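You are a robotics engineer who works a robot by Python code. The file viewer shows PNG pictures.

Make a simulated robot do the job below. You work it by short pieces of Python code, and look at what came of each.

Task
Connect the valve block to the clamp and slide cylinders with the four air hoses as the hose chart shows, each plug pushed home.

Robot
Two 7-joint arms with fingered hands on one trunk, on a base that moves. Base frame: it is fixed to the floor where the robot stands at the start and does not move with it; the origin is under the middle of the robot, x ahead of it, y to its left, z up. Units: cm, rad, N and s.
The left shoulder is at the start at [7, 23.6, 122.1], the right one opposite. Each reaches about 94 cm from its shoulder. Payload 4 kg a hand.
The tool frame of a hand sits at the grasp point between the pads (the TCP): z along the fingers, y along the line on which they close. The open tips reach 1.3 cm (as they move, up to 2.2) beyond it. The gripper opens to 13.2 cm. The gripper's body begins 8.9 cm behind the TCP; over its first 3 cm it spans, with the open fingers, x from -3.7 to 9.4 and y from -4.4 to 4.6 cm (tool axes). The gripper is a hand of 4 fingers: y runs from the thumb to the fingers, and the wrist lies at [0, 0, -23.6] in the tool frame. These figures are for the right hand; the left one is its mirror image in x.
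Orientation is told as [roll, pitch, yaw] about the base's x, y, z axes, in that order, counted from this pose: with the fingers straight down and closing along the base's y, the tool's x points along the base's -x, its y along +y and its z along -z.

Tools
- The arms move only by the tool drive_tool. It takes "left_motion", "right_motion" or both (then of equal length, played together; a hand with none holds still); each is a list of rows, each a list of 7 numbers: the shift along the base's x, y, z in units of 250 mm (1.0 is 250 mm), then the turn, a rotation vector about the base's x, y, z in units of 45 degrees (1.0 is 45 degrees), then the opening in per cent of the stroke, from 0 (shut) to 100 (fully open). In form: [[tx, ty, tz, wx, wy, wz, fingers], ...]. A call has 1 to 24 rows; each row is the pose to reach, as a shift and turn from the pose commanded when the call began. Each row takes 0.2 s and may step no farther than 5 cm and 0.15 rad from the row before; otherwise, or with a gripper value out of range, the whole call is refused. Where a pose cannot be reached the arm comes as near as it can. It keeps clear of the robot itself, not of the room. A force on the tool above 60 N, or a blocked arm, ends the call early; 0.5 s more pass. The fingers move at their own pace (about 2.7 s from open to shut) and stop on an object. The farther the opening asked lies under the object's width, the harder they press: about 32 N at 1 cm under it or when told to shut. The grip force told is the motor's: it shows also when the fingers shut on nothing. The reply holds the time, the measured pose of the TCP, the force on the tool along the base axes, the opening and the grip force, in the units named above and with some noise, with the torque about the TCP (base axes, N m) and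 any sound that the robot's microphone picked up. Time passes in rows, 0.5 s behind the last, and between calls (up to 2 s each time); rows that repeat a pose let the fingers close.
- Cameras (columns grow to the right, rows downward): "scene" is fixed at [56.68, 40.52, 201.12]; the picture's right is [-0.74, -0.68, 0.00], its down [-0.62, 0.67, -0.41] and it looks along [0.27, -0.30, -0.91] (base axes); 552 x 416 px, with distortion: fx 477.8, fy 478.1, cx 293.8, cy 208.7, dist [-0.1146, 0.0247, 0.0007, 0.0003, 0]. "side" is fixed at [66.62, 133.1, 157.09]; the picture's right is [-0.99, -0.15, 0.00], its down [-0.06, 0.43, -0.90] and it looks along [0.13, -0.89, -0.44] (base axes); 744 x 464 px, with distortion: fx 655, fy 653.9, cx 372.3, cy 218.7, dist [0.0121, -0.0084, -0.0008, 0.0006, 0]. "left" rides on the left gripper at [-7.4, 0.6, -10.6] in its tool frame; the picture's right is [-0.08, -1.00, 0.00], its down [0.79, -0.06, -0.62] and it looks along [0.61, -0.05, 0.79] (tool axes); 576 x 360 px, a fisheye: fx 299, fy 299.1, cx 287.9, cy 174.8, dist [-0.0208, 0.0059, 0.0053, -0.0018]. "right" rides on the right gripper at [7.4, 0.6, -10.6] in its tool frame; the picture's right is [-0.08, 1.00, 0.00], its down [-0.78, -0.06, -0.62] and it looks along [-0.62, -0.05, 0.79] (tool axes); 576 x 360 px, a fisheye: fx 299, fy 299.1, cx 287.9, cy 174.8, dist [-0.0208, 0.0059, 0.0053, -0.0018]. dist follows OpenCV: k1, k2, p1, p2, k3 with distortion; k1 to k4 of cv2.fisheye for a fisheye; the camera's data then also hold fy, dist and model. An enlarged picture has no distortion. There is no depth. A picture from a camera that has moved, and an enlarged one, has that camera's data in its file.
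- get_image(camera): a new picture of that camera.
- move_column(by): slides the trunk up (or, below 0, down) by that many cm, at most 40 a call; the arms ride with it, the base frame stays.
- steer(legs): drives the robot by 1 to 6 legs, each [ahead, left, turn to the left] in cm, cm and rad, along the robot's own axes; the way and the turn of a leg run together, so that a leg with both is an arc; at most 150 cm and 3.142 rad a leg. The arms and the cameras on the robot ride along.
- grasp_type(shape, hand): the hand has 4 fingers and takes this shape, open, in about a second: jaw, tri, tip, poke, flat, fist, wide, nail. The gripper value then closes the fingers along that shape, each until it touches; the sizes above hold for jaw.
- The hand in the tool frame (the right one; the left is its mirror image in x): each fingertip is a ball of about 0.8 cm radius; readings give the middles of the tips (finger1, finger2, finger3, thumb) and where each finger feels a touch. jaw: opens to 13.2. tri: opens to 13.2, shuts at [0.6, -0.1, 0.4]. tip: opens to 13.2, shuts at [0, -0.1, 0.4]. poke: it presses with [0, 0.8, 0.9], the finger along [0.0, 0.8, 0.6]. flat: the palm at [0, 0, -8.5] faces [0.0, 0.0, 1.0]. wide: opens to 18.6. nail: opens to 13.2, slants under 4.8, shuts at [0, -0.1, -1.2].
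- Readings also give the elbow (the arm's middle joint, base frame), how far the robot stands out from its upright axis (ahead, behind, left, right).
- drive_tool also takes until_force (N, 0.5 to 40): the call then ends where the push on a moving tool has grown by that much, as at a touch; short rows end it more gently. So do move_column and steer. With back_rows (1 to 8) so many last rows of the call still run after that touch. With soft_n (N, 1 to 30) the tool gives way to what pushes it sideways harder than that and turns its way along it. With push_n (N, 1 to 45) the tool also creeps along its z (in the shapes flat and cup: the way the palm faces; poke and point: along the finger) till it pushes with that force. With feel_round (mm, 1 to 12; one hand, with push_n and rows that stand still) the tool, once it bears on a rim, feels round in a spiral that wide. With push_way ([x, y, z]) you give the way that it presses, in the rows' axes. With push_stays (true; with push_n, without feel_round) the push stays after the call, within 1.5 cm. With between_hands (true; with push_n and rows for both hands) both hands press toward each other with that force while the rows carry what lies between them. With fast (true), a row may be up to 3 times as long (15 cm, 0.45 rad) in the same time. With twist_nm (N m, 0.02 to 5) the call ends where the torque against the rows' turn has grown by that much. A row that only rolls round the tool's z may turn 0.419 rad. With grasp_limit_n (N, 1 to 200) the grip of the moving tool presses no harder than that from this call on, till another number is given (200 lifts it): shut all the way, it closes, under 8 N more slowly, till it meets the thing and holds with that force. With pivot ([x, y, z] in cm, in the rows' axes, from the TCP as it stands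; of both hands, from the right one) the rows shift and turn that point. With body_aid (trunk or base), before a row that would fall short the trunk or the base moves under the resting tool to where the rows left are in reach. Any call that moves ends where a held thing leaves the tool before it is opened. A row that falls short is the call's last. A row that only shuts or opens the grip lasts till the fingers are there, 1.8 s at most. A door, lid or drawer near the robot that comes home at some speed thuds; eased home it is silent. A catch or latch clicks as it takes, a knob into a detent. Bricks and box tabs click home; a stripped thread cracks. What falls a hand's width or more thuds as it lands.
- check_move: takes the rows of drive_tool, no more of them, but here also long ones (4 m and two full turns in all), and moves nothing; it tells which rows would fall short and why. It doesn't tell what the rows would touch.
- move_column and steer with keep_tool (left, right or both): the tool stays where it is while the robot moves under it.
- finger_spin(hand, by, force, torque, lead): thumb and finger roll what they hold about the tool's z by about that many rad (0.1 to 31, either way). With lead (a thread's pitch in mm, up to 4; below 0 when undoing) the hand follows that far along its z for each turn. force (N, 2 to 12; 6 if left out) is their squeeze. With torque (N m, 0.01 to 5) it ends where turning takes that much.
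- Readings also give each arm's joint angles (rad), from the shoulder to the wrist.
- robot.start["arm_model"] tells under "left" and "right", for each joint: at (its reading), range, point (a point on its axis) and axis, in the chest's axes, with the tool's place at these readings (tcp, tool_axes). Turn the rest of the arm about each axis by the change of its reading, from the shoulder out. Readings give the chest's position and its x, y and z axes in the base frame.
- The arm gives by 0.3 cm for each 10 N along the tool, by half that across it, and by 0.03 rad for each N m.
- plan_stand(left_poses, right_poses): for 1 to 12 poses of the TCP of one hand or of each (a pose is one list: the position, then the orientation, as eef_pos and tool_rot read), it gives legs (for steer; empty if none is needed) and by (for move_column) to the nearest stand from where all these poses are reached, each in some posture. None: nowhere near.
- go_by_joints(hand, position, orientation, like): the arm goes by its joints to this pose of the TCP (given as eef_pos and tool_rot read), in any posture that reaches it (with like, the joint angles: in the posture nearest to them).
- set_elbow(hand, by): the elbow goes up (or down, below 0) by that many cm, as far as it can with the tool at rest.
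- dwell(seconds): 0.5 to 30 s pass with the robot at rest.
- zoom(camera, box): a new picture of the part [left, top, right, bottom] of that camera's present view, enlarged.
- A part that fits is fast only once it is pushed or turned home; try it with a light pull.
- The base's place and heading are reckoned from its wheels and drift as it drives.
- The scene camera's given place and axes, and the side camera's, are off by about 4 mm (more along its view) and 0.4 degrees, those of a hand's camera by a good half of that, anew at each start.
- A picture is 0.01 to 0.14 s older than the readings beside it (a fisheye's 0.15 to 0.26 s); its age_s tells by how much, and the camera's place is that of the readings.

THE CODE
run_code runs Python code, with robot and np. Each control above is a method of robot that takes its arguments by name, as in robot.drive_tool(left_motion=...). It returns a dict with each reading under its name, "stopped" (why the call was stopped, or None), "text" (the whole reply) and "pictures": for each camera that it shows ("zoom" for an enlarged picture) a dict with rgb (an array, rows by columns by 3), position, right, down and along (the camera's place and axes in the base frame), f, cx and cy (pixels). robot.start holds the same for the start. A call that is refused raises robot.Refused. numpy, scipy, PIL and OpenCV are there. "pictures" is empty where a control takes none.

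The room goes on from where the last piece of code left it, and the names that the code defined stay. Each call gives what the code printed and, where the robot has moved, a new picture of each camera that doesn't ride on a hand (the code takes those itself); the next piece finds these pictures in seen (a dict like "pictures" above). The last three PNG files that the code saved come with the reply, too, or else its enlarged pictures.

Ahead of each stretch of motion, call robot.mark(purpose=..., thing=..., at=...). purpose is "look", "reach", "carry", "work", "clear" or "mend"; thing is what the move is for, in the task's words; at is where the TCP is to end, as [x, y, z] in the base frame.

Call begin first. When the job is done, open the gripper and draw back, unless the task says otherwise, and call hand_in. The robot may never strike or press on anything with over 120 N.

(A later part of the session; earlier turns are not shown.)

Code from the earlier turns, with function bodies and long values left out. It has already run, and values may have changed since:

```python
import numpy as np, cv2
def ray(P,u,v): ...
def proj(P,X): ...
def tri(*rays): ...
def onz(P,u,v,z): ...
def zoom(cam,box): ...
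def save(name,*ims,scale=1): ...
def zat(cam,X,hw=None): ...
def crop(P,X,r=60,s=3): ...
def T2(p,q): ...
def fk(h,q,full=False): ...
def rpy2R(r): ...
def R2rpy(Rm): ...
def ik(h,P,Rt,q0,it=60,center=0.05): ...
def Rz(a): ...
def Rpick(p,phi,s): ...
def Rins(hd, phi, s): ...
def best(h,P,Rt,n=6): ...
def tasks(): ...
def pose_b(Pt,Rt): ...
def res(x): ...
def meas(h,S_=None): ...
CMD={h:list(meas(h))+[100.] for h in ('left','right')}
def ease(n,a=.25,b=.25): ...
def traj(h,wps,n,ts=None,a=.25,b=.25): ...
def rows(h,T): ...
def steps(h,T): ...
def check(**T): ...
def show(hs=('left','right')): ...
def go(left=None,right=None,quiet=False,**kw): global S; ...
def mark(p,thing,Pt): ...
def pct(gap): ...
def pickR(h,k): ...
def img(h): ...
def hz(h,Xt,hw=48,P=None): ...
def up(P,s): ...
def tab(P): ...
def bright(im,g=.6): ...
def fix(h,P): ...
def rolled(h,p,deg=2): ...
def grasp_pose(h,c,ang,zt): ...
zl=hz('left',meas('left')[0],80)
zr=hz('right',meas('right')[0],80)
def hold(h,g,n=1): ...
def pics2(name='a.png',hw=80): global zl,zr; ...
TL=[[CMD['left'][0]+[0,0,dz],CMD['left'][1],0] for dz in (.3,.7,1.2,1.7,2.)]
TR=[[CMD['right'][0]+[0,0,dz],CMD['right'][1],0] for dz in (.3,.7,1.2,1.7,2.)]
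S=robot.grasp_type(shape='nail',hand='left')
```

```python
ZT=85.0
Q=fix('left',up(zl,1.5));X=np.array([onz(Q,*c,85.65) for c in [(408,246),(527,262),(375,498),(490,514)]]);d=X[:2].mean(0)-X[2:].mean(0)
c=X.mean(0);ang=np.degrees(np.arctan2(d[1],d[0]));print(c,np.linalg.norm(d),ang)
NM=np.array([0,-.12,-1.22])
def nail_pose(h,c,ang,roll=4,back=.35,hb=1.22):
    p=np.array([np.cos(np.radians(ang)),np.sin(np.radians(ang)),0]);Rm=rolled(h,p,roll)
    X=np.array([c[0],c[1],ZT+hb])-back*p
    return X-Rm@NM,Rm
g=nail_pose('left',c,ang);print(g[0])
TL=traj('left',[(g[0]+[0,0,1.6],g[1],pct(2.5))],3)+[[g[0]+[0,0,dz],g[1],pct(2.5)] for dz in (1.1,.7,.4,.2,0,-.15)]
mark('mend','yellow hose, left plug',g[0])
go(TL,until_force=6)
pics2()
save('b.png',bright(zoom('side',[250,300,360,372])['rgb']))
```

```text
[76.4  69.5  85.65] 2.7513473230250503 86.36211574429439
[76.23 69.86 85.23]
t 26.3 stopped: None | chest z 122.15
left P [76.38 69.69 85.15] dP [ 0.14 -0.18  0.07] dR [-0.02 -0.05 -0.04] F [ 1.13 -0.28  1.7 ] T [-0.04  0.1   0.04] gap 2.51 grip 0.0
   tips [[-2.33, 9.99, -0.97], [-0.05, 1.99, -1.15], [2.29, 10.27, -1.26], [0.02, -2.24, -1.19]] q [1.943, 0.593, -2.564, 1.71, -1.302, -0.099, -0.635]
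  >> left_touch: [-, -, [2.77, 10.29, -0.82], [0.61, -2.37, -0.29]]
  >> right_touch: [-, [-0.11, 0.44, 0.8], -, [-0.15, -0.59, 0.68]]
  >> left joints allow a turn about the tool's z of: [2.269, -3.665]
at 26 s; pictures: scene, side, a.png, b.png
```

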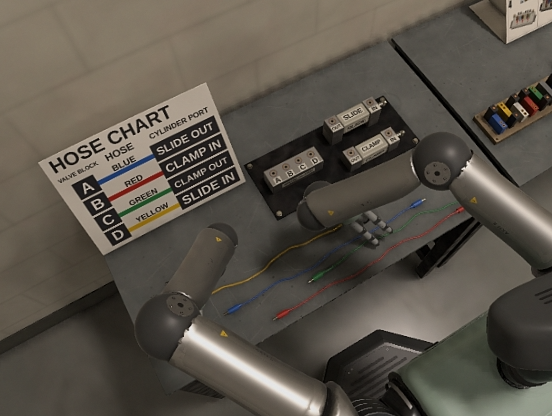

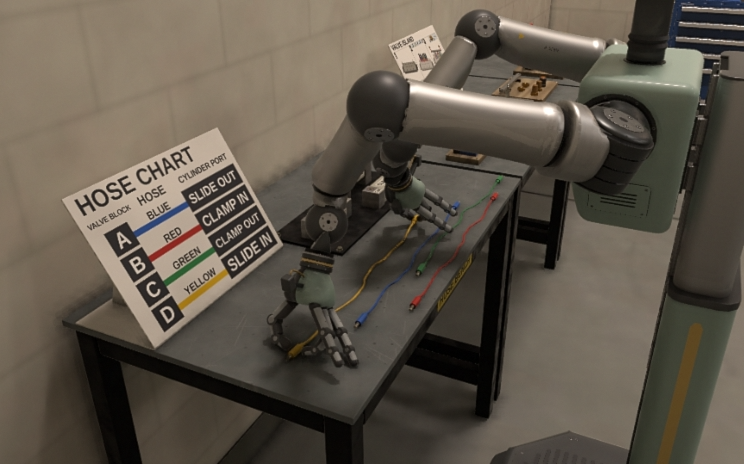

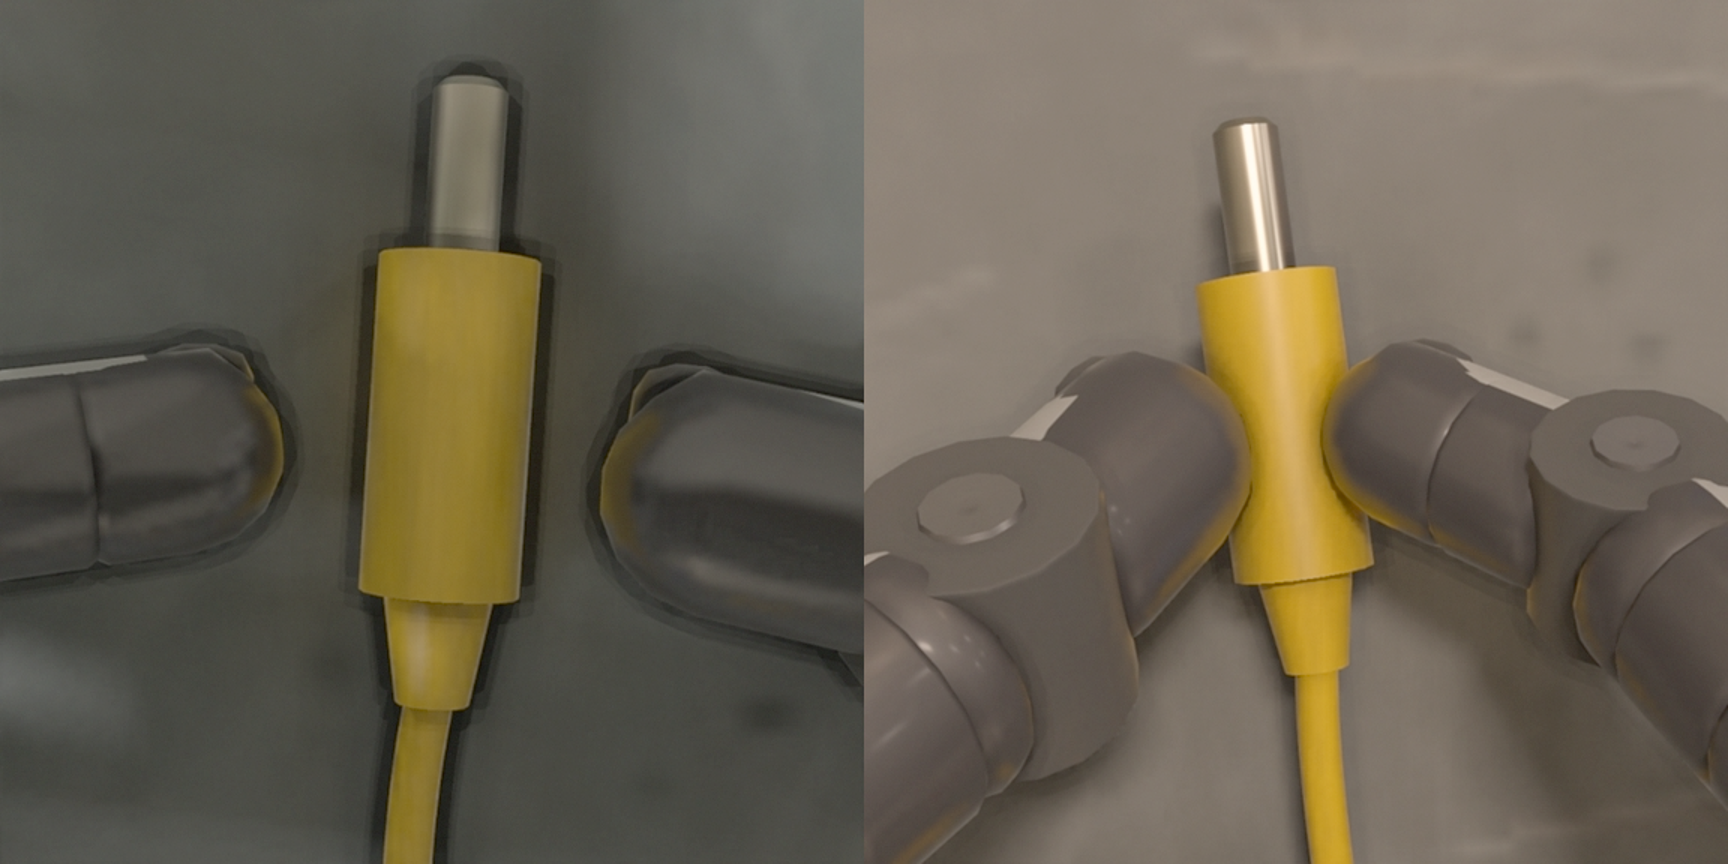

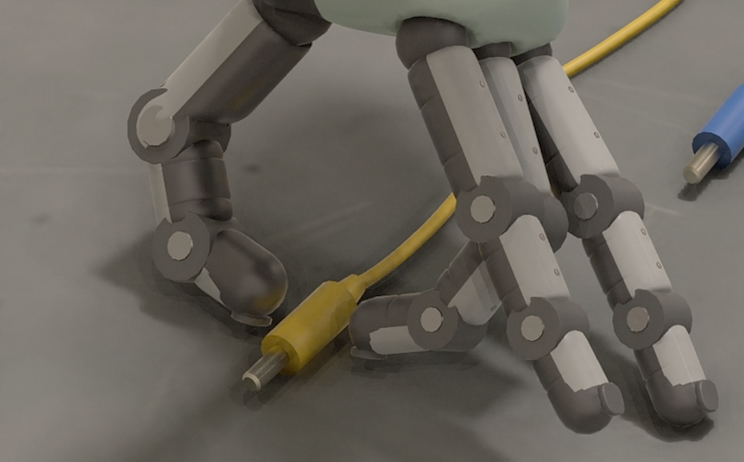

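```python
P=CMD['left'][0]+[0,0,-.2];Rm=CMD['left'][1]
go([[P,Rm,pct(2.3)],[P,Rm,0],[P,Rm,0]],grasp_limit_n=6)
pics2()
save('b.png',bright(zoom('side',[250,300,360,372])['rgb']))
```

```text
t 28.0 stopped: None | chest z 122.15
left P [76.25 69.67 85.1 ] dP [ 0.02 -0.19  0.22] dR [-0.16  0.67 -0.01] F [0.21 0.69 5.  ] T [-0.07  0.33  0.  ] gap 0.86 grip 5.6
   tips [[-2.32, 9.39, -0.47], [-0.01, 1.01, -1.28], [2.29, 10.2, -1.2], [-0.01, -1.69, -1.28]] q [1.937, 0.59, -2.562, 1.7, -1.304, -0.089, -0.644]
  >> left_mean force: [0.78, 0.22, 4.79]
  >> left_touch: [-, [-0.01, 0.31, -0.9], [2.63, 10.21, -0.73], [0.19, -1.02, -0.98]]
  >> right_mean force: [-0.01, 0.05, 0.1]
  >> right_touch: [-, [-0.18, 0.43, 0.76], -, [-0.21, -0.57, 0.65]]
  >> left joints allow a turn about the tool's z of: [2.269, -3.665]
at 28 s; pictures: scene, side, a.png, b.png
```

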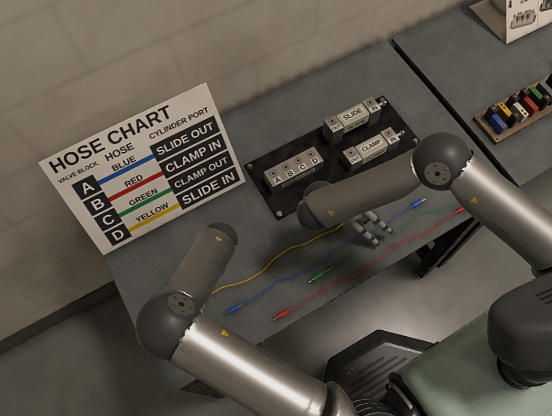

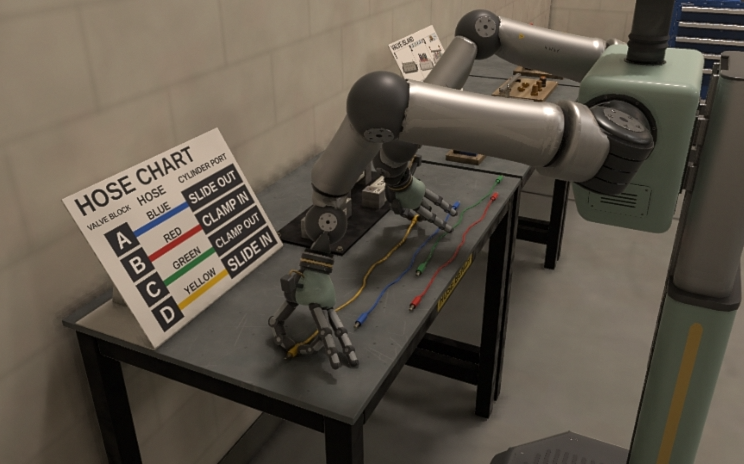

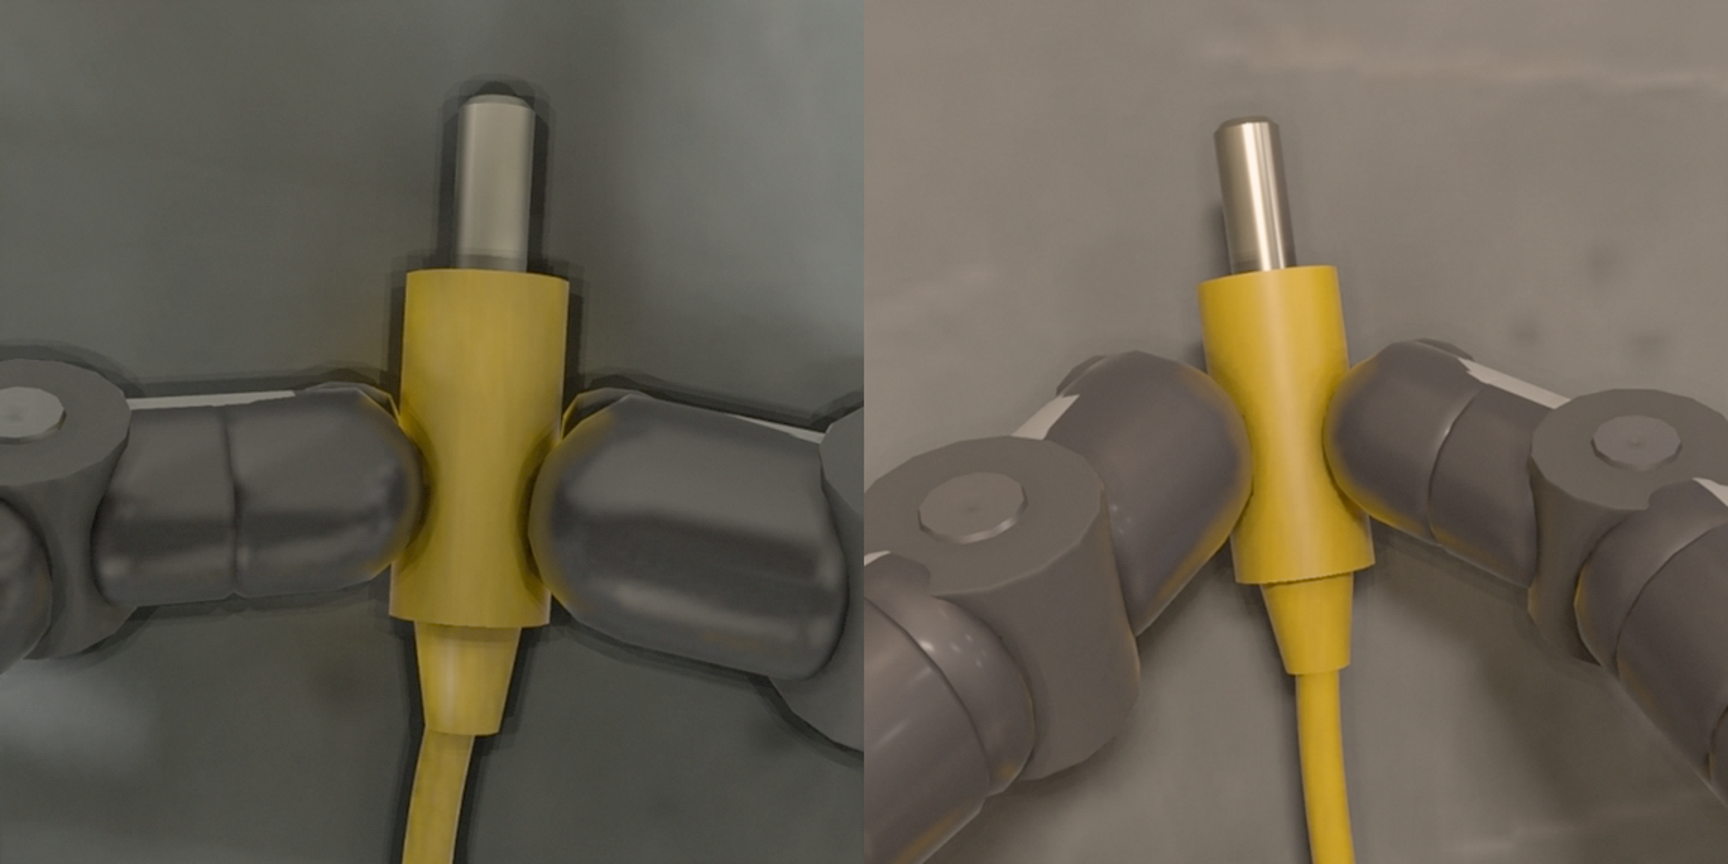

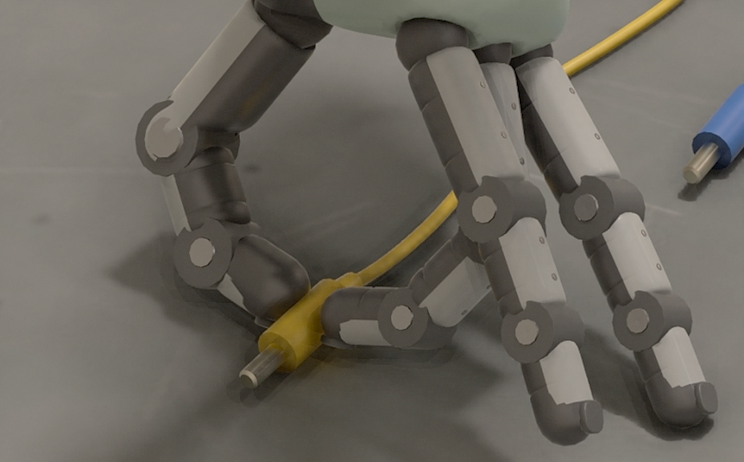

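```python
P=CMD['left'][0];Rm=CMD['left'][1]
mark('carry','yellow hose, left plug',P+[0,0,2])
go([[P+[0,0,dz],Rm,0] for dz in (.5,1.2,2.0)])
z1_=hz('left',meas('left')[0],80);s1_=zoom('side',[250,300,360,372])
if not S['stopped']:
    go(hold('left',0,2),grasp_limit_n=15)
z2_=hz('left',meas('left')[0],80);s2_=zoom('side',[250,300,360,372])
save('a.png',np.hstack([bright(z1_['rgb']),bright(z2_['rgb'])]),scale=1.5)
save('b.png',bright(s1_['rgb']),bright(s2_['rgb']))
```

```text
t 29.0 stopped: stopped in row 3 (right hand): the held thing left the tool; the commanded pose is now the measured one | chest z 122.15
left P [76.24 69.67 85.69] dP [0. 0. 0.] dR [0. 0. 0.] F [-0.74 -0.33  2.6 ] T [-0.04  0.27 -0.02] gap 0.65 grip 4.0
   tips [[-2.36, 8.33, 0.11], [-0.06, 1.03, -1.11], [2.34, 9.42, -0.54], [0.04, -1.42, -1.29]] q [1.951, 0.595, -2.559, 1.709, -1.316, -0.082, -0.649]
  >> left_touch: [-, [0.06, 0.46, -0.9], [2.7, 9.31, 0.09], [0.25, -0.8, -1.02]]
  >> left joints allow a turn about the tool's z of: [2.269, -3.665]
  >> stopped in row 3 (right hand): the held thing left the tool; the commanded pose is now the measured one
at 29 s; pictures: scene, side, a.png, b.png
```

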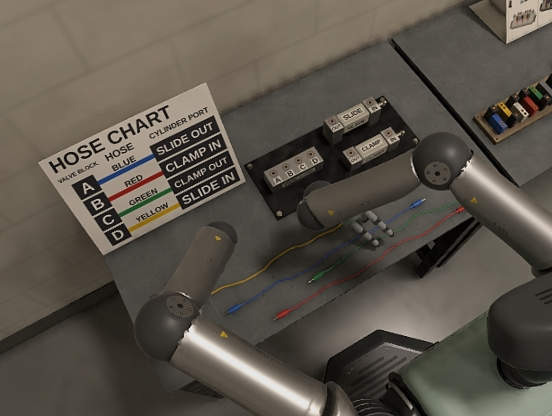

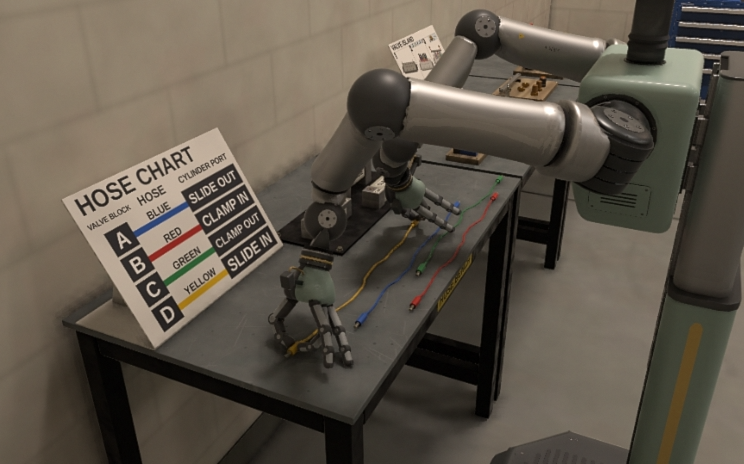

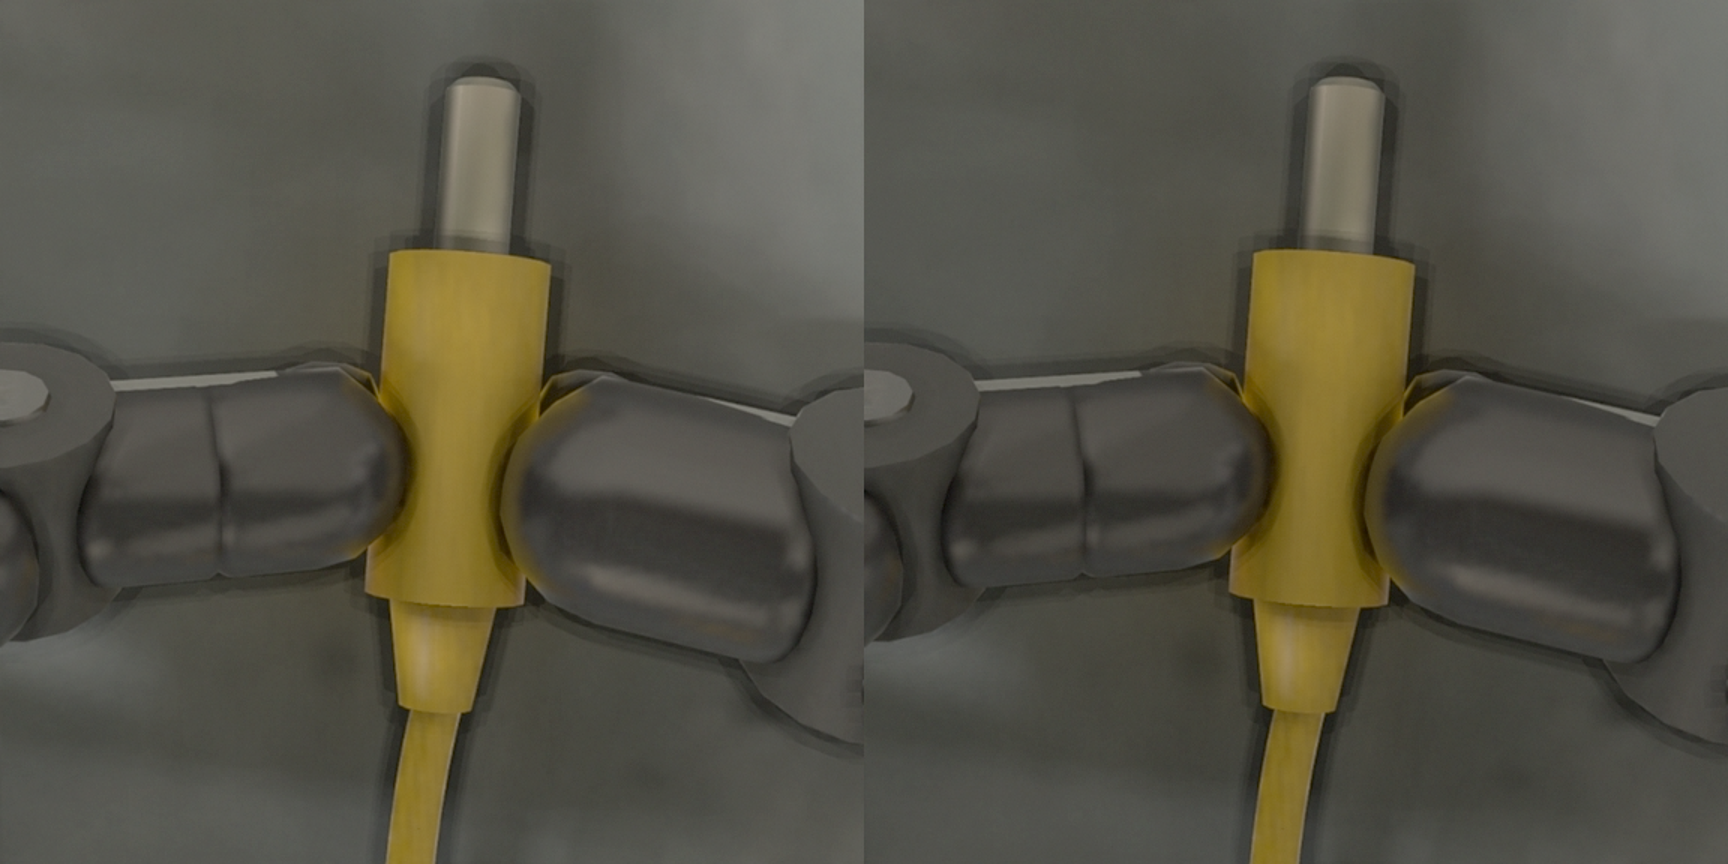

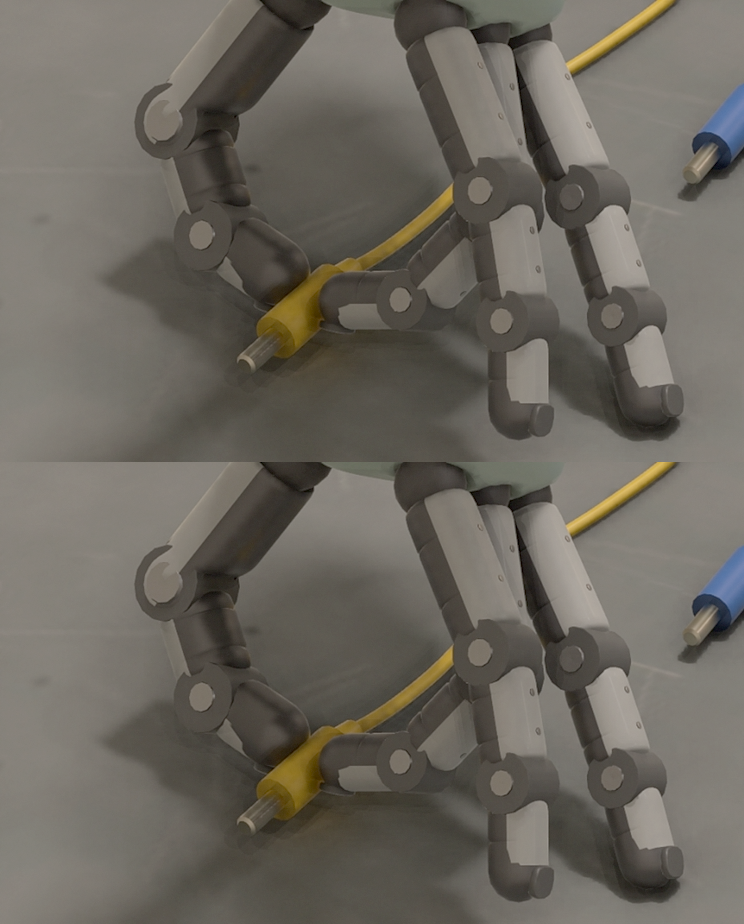

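```python
mark('mend','yellow hose, right plug',CMD['right'][0]+[0,0,1.8])
CMD['right']=list(meas('right'))+[0.]
go(traj('left',[(CMD['left'][0]+[0,0,1.3],None,0)],2),traj('right',[(CMD['right'][0]+[0,0,1.8],None,0)],2))
go(hold('left',0,2),grasp_limit_n=15)
pics2('a.png');s1_=zoom('side',[250,300,360,372])
S=robot.grasp_type(shape='nail',hand='right');CMD['right'][2]=100.
go(right=hold('right',pct(2.5),2));show(['left'])
pics2('b.png');s2_=zoom('side',[250,300,360,372])
save('c.png',bright(s1_['rgb']),bright(s2_['rgb']))
```

```text
t 29.9 stopped: None | chest z 122.14
left P [76.26 69.76 86.9 ] dP [ 0.02  0.09 -0.09] dR [ 0.01 -0.38 -0.09] F [ 0.12 -0.07  0.2 ] T [ 0.02  0.01 -0.02] gap 0.6 grip 3.4
   tips [[-2.35, 8.43, 0.06], [-0.06, 1.03, -1.11], [2.33, 8.4, 0.01], [0.04, -1.42, -1.29]] q [1.981, 0.606, -2.553, 1.728, -1.333, -0.079, -0.651]
right P [76.18 14.82 89.46] dP [ 0.04  0.02 -0.06] dR [ 0.   -0.09  0.07] F [ 1.16 -0.38  0.3 ] T [-0.01 -0.02 -0.03] gap 0.01 grip 6.1
   tips [[2.26, 8.95, -0.06], [0.0, 0.51, 0.49], [-2.26, 8.94, -0.16], [0.01, -0.85, 0.38]] q [1.979, -0.335, -2.438, 1.415, -1.318, 0.588, -0.141]
  >> left_touch: [-, [0.08, 0.41, -0.85], -, [0.13, -0.77, -1.02]]
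  >> left joints allow a turn about the tool's z of: [2.269, -3.665]
  >> right joints allow a turn about the tool's z of: [3.142, -0.349]
t 30.8 stopped: None | chest z 122.15
left P [76.25 69.78 86.87] dP [ 0.02  0.11 -0.12] dR [ 0.06 -0.48 -0.21] F [ 0.02 -0.41 -0.2 ] T [-0.    0.01  0.02] gap 0.55 grip 6.1
   tips [[-2.25, 7.99, 0.27], [-0.02, 1.04, -1.09], [2.27, 8.02, 0.37], [-0.08, -1.47, -1.13]] q [1.981, 0.606, -2.553, 1.728, -1.333, -0.079, -0.651]
  >> left_mean force: [0.05, 0.1, -0.24]
  >> left_touch: [-, [-0.05, 0.42, -0.76], -, [-0.02, -0.79, -0.69]]
  >> right_mean force: [0.25, 0.06, 0.27]
  >> left joints allow a turn about the tool's z of: [2.269, -3.665]
t 34.8 stopped: None | chest z 122.15
right P [76.09 14.83 89.39] dP [-0.04  0.04 -0.13] dR [ 0. -0.  0.] F [ 0.12 -0.07  0.3 ] T [ 0.02 -0.01 -0.01] gap 2.54 grip 0.0
   tips [[2.29, 10.16, -1.22], [-0.04, 1.93, -1.09], [-2.31, 10.08, -1.05], [0.02, -2.17, -1.17]] q [1.979, -0.337, -2.438, 1.412, -1.318, 0.59, -0.141]
  >> left_mean force: [0.03, -0.06, -0.02]
  >> left_touch: [-, [-0.09, 0.41, -0.74], -, [0.05, -0.79, -0.71]]
  >> right_mean force: [0.11, 0.14, 0.06]
  >> right joints allow a turn about the tool's z of: [3.142, -0.349]
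t 34.8 stopped: None | chest z 122.15
left P [76.25 69.78 86.87] dP [ 0.02  0.11 -0.12] dR [ 0.06 -0.48 -0.21] F [-0.29 -0.4   0.3 ] T [-0.   -0.03 -0.02] gap 0.55 grip 6.3
   tips [[-2.31, 7.75, 0.37], [-0.02, 1.04, -1.09], [2.34, 7.83, 0.32], [-0.08, -1.47, -1.13]] q [1.981, 0.606, -2.553, 1.728, -1.333, -0.079, -0.651]
  >> left_mean force: [0.03, -0.06, -0.02]
  >> left_touch: [-, [-0.09, 0.41, -0.74], -, [0.05, -0.79, -0.71]]
  >> right_mean force: [0.11, 0.14, 0.06]
  >> right joints allow a turn about the tool's z of: [3.142, -0.349]
at 35 s; pictures: scene, side, a.png, b.png, c.png
```

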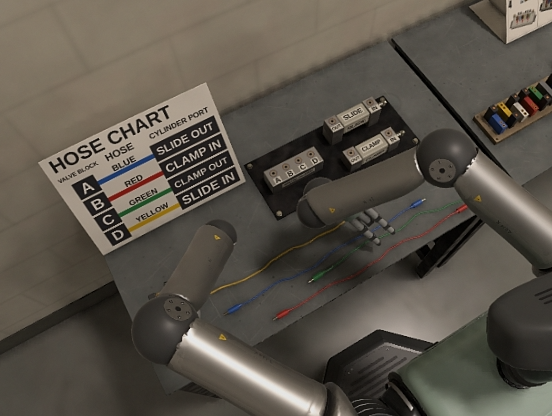

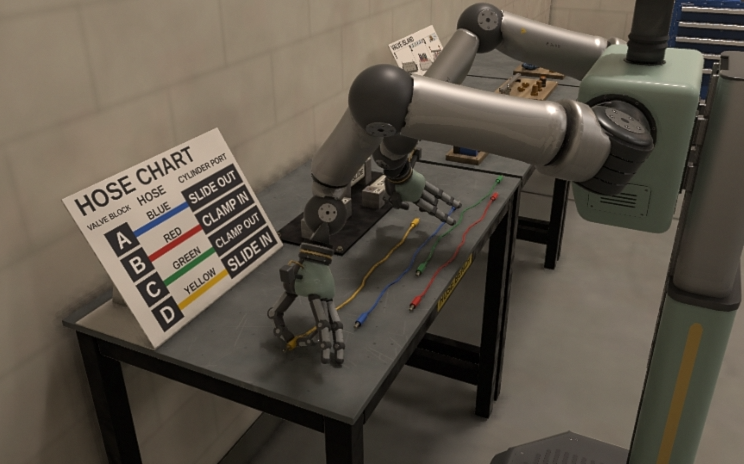

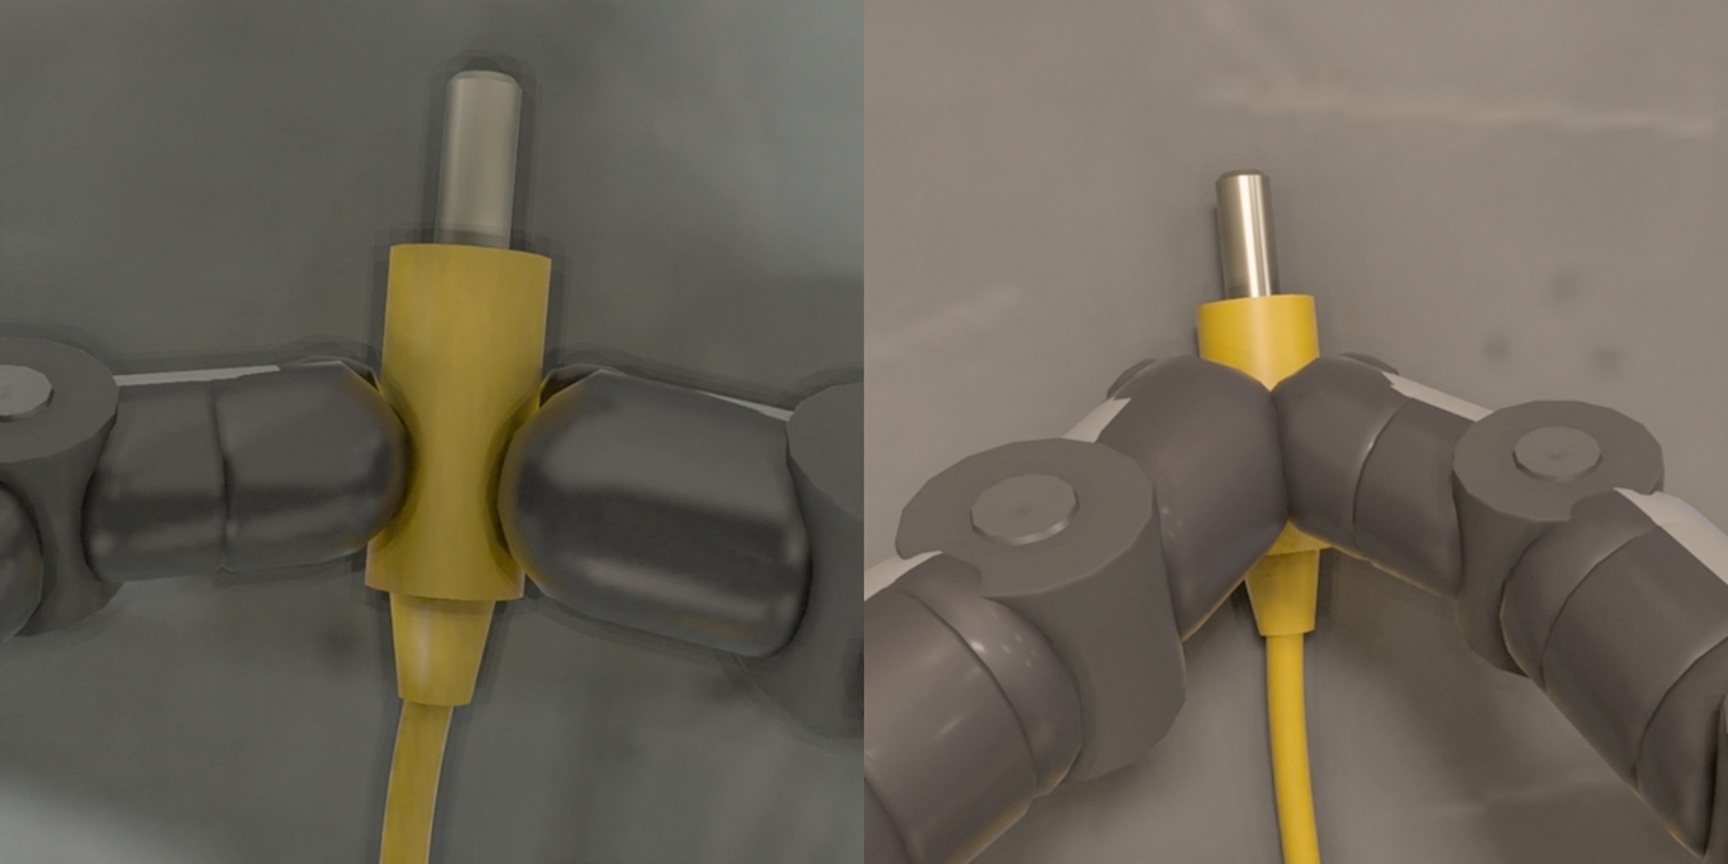

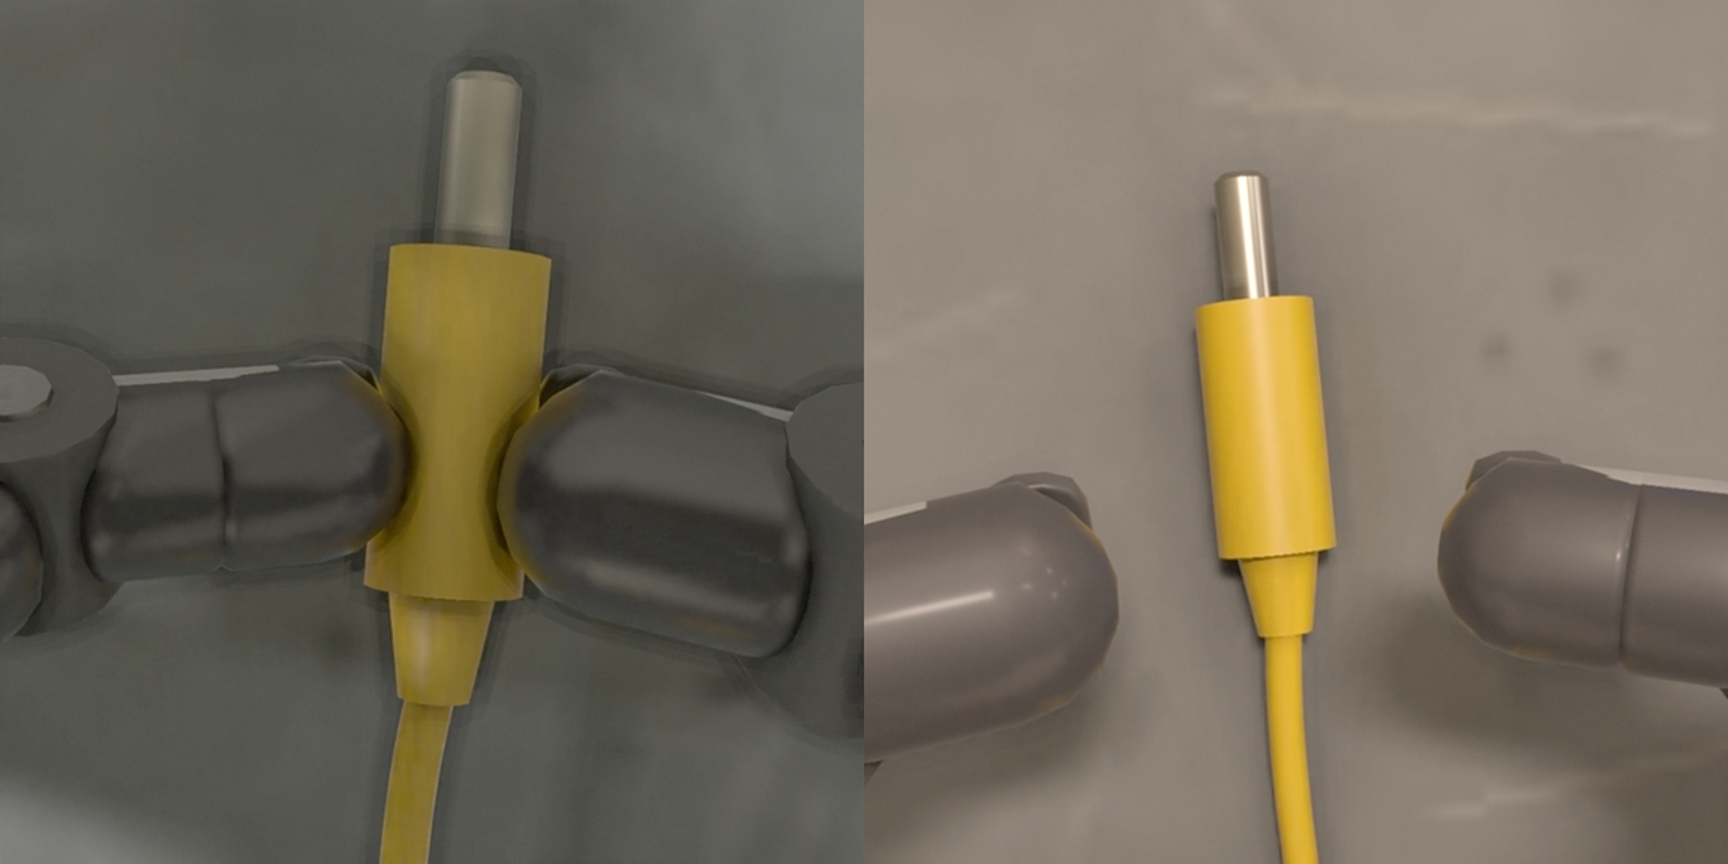

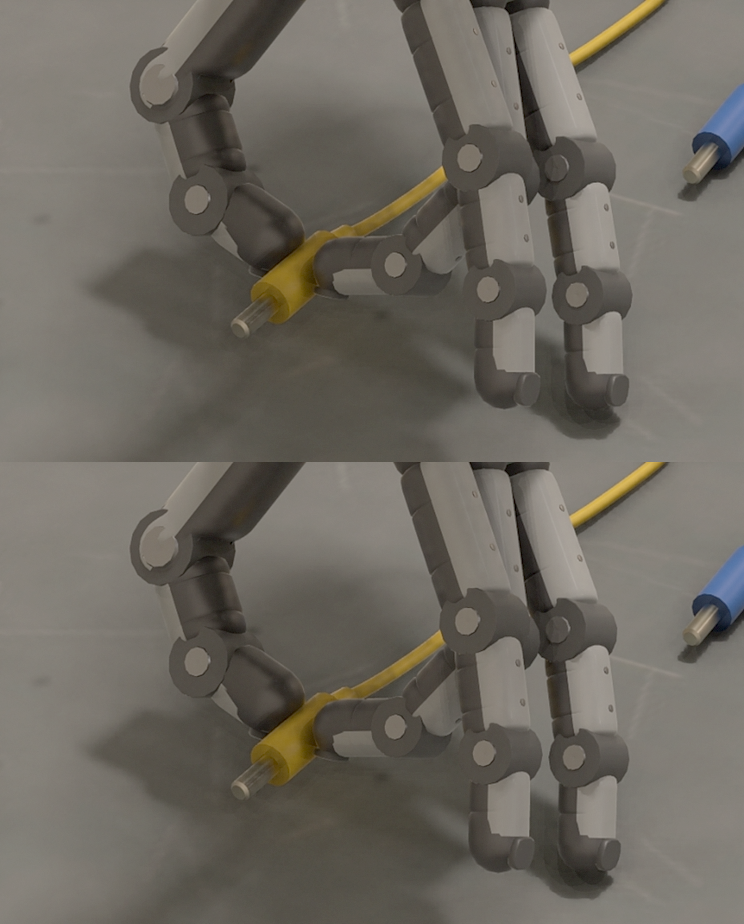

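```python
ZT=84.95
Q=fix('right',up(zr,1.5));X=np.array([onz(Q,c[0]-864,c[1],85.65) for c in [(1197,305),(1312,296),(1219,558),(1336,547)]]);d=X[:2].mean(0)-X[2:].mean(0)
c=X.mean(0);ang=np.degrees(np.arctan2(d[1],d[0]));print(c,np.linalg.norm(d),ang)
CMD['right']=list(meas('right'))+[pct(2.5)]
g=nail_pose('right',c,ang,hb=1.15);print(g[0])
TR=traj('right',[(g[0]+[0,0,1.6],g[1],pct(2.5))],3)+[[g[0]+[0,0,dz],g[1],pct(2.4)] for dz in (1.1,.7,.4,.2,0,-.15)]
mark('mend','yellow hose, right plug',g[0])
go(right=TR,until_force=6)
pics2()
save('b.png',bright(zoom('side',[370,180,470,250])['rgb']))
```

```text
[76.2  14.45 85.65] 2.743517246314556 -87.99795978833657
[76.03 14.09 85.11]
t 37.5 stopped: None | chest z 122.28
right P [76.07 14.05 85.2 ] dP [ 0.05 -0.04  0.24] dR [ 0.07 -0.    0.23] F [ 1.29 -0.44  4.5 ] T [ 0.08  0.05 -0.01] gap 2.53 grip 0.1
   tips [[2.29, 10.16, -1.22], [-0.04, 1.93, -1.09], [-2.38, 10.37, -1.32], [0.03, -2.23, -1.31]] q [1.864, -0.332, -2.468, 1.36, -1.312, 0.517, -0.178]
  >> left_touch: [-, [-0.17, 0.36, -0.69], -, [-0.04, -0.72, -0.68]]
  >> right_touch: [-, -, [-2.72, 10.35, -0.78], [-0.62, -2.42, -0.3]]
  >> right joints allow a turn about the tool's z of: [3.142, -2.793]
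at 37 s; pictures: scene, side, a.png, b.png
```

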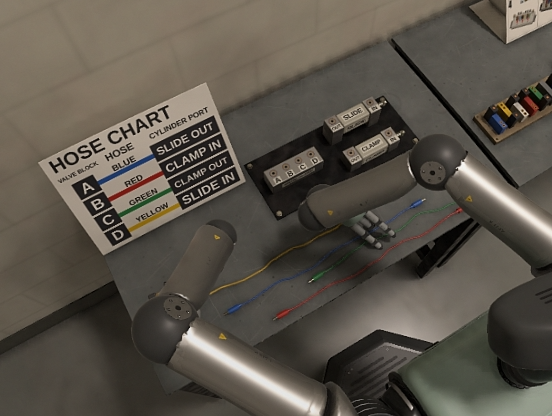

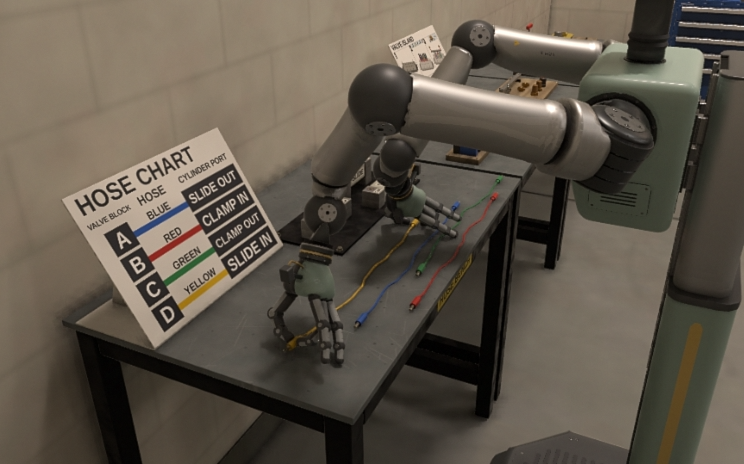

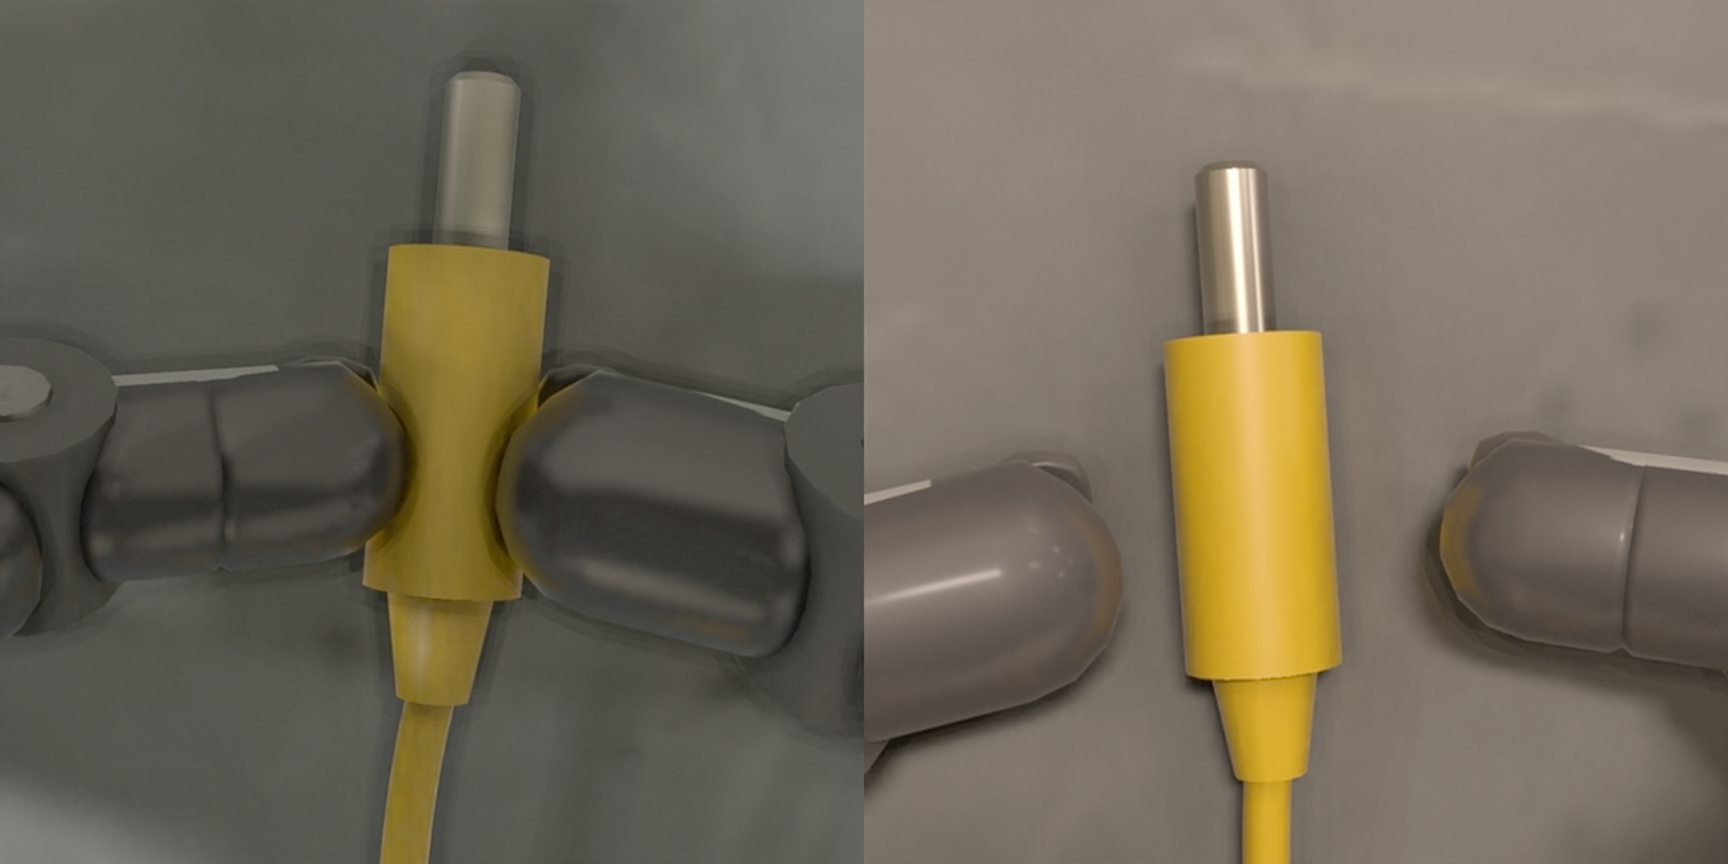

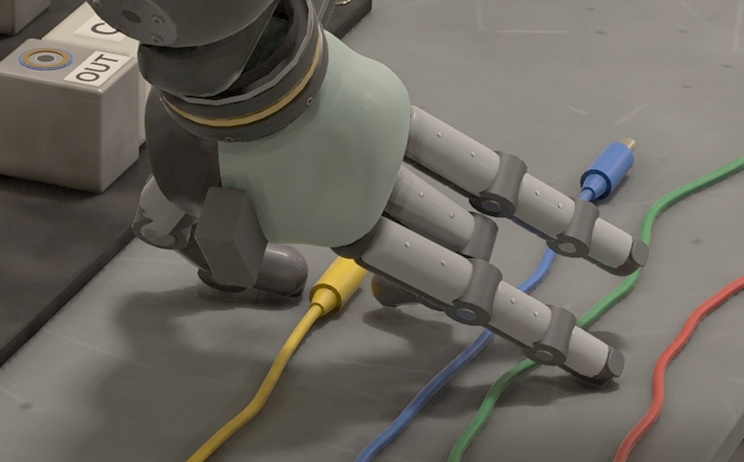

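```python
P=CMD['right'][0]+[0,0,-.05];Rm=CMD['right'][1]
go(right=[[P,Rm,0]]*2,grasp_limit_n=6)
mark('carry','yellow hose, right plug',P+[0,0,2])
go(right=[[P+[0,0,dz],Rm,0] for dz in (.5,1.2,2.0,2.4)],grasp_limit_n=15)
pics2()
save('b.png',bright(zoom('side',[370,180,470,250])['rgb']))
```

```text
t 39.4 stopped: None | chest z 122.28
right P [76.   14.08 85.19] dP [-0.03 -0.01  0.28] dR [-0.01  0.27  0.26] F [-0.23 -0.28  4.6 ] T [0.09 0.32 0.06] gap 0.75 grip 6.7
   tips [[2.33, 8.54, 0.15], [-0.04, 1.03, -1.13], [-2.32, 10.31, -1.38], [0.08, -1.49, -1.33]] q [1.861, -0.333, -2.47, 1.354, -1.312, 0.522, -0.183]
  >> left_touch: [-, [-0.14, 0.4, -0.65], -, [0.01, -0.82, -0.69]]
  >> right_touch: [-, [-0.06, 0.39, -0.75], [-2.69, 10.16, -0.76], [-0.15, -0.82, -0.93]]
  >> right joints allow a turn about the tool's z of: [3.142, -2.793]
t 40.6 stopped: None | chest z 122.28
right P [76.08 14.08 87.29] dP [ 0.06 -0.01 -0.02] dR [-0.02 -0.29  0.08] F [-0.28  0.23  0.2 ] T [0.01 0.01 0.04] gap 0.56 grip 6.2
   tips [[2.32, 7.76, 0.46], [-0.04, 1.03, -1.13], [-2.31, 8.23, 0.14], [-0.03, -1.5, -1.16]] q [1.913, -0.316, -2.436, 1.398, -1.333, 0.529, -0.18]
  >> left_touch: [-, [-0.17, 0.46, -0.73], -, [0.01, -0.8, -0.74]]
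  >> right_touch: [-, [-0.01, 0.42, -0.68], -, [-0.06, -0.81, -0.81]]
  >> right joints allow a turn about the tool's z of: [3.142, -0.873]
at 41 s; pictures: scene, side, a.png, b.png
```

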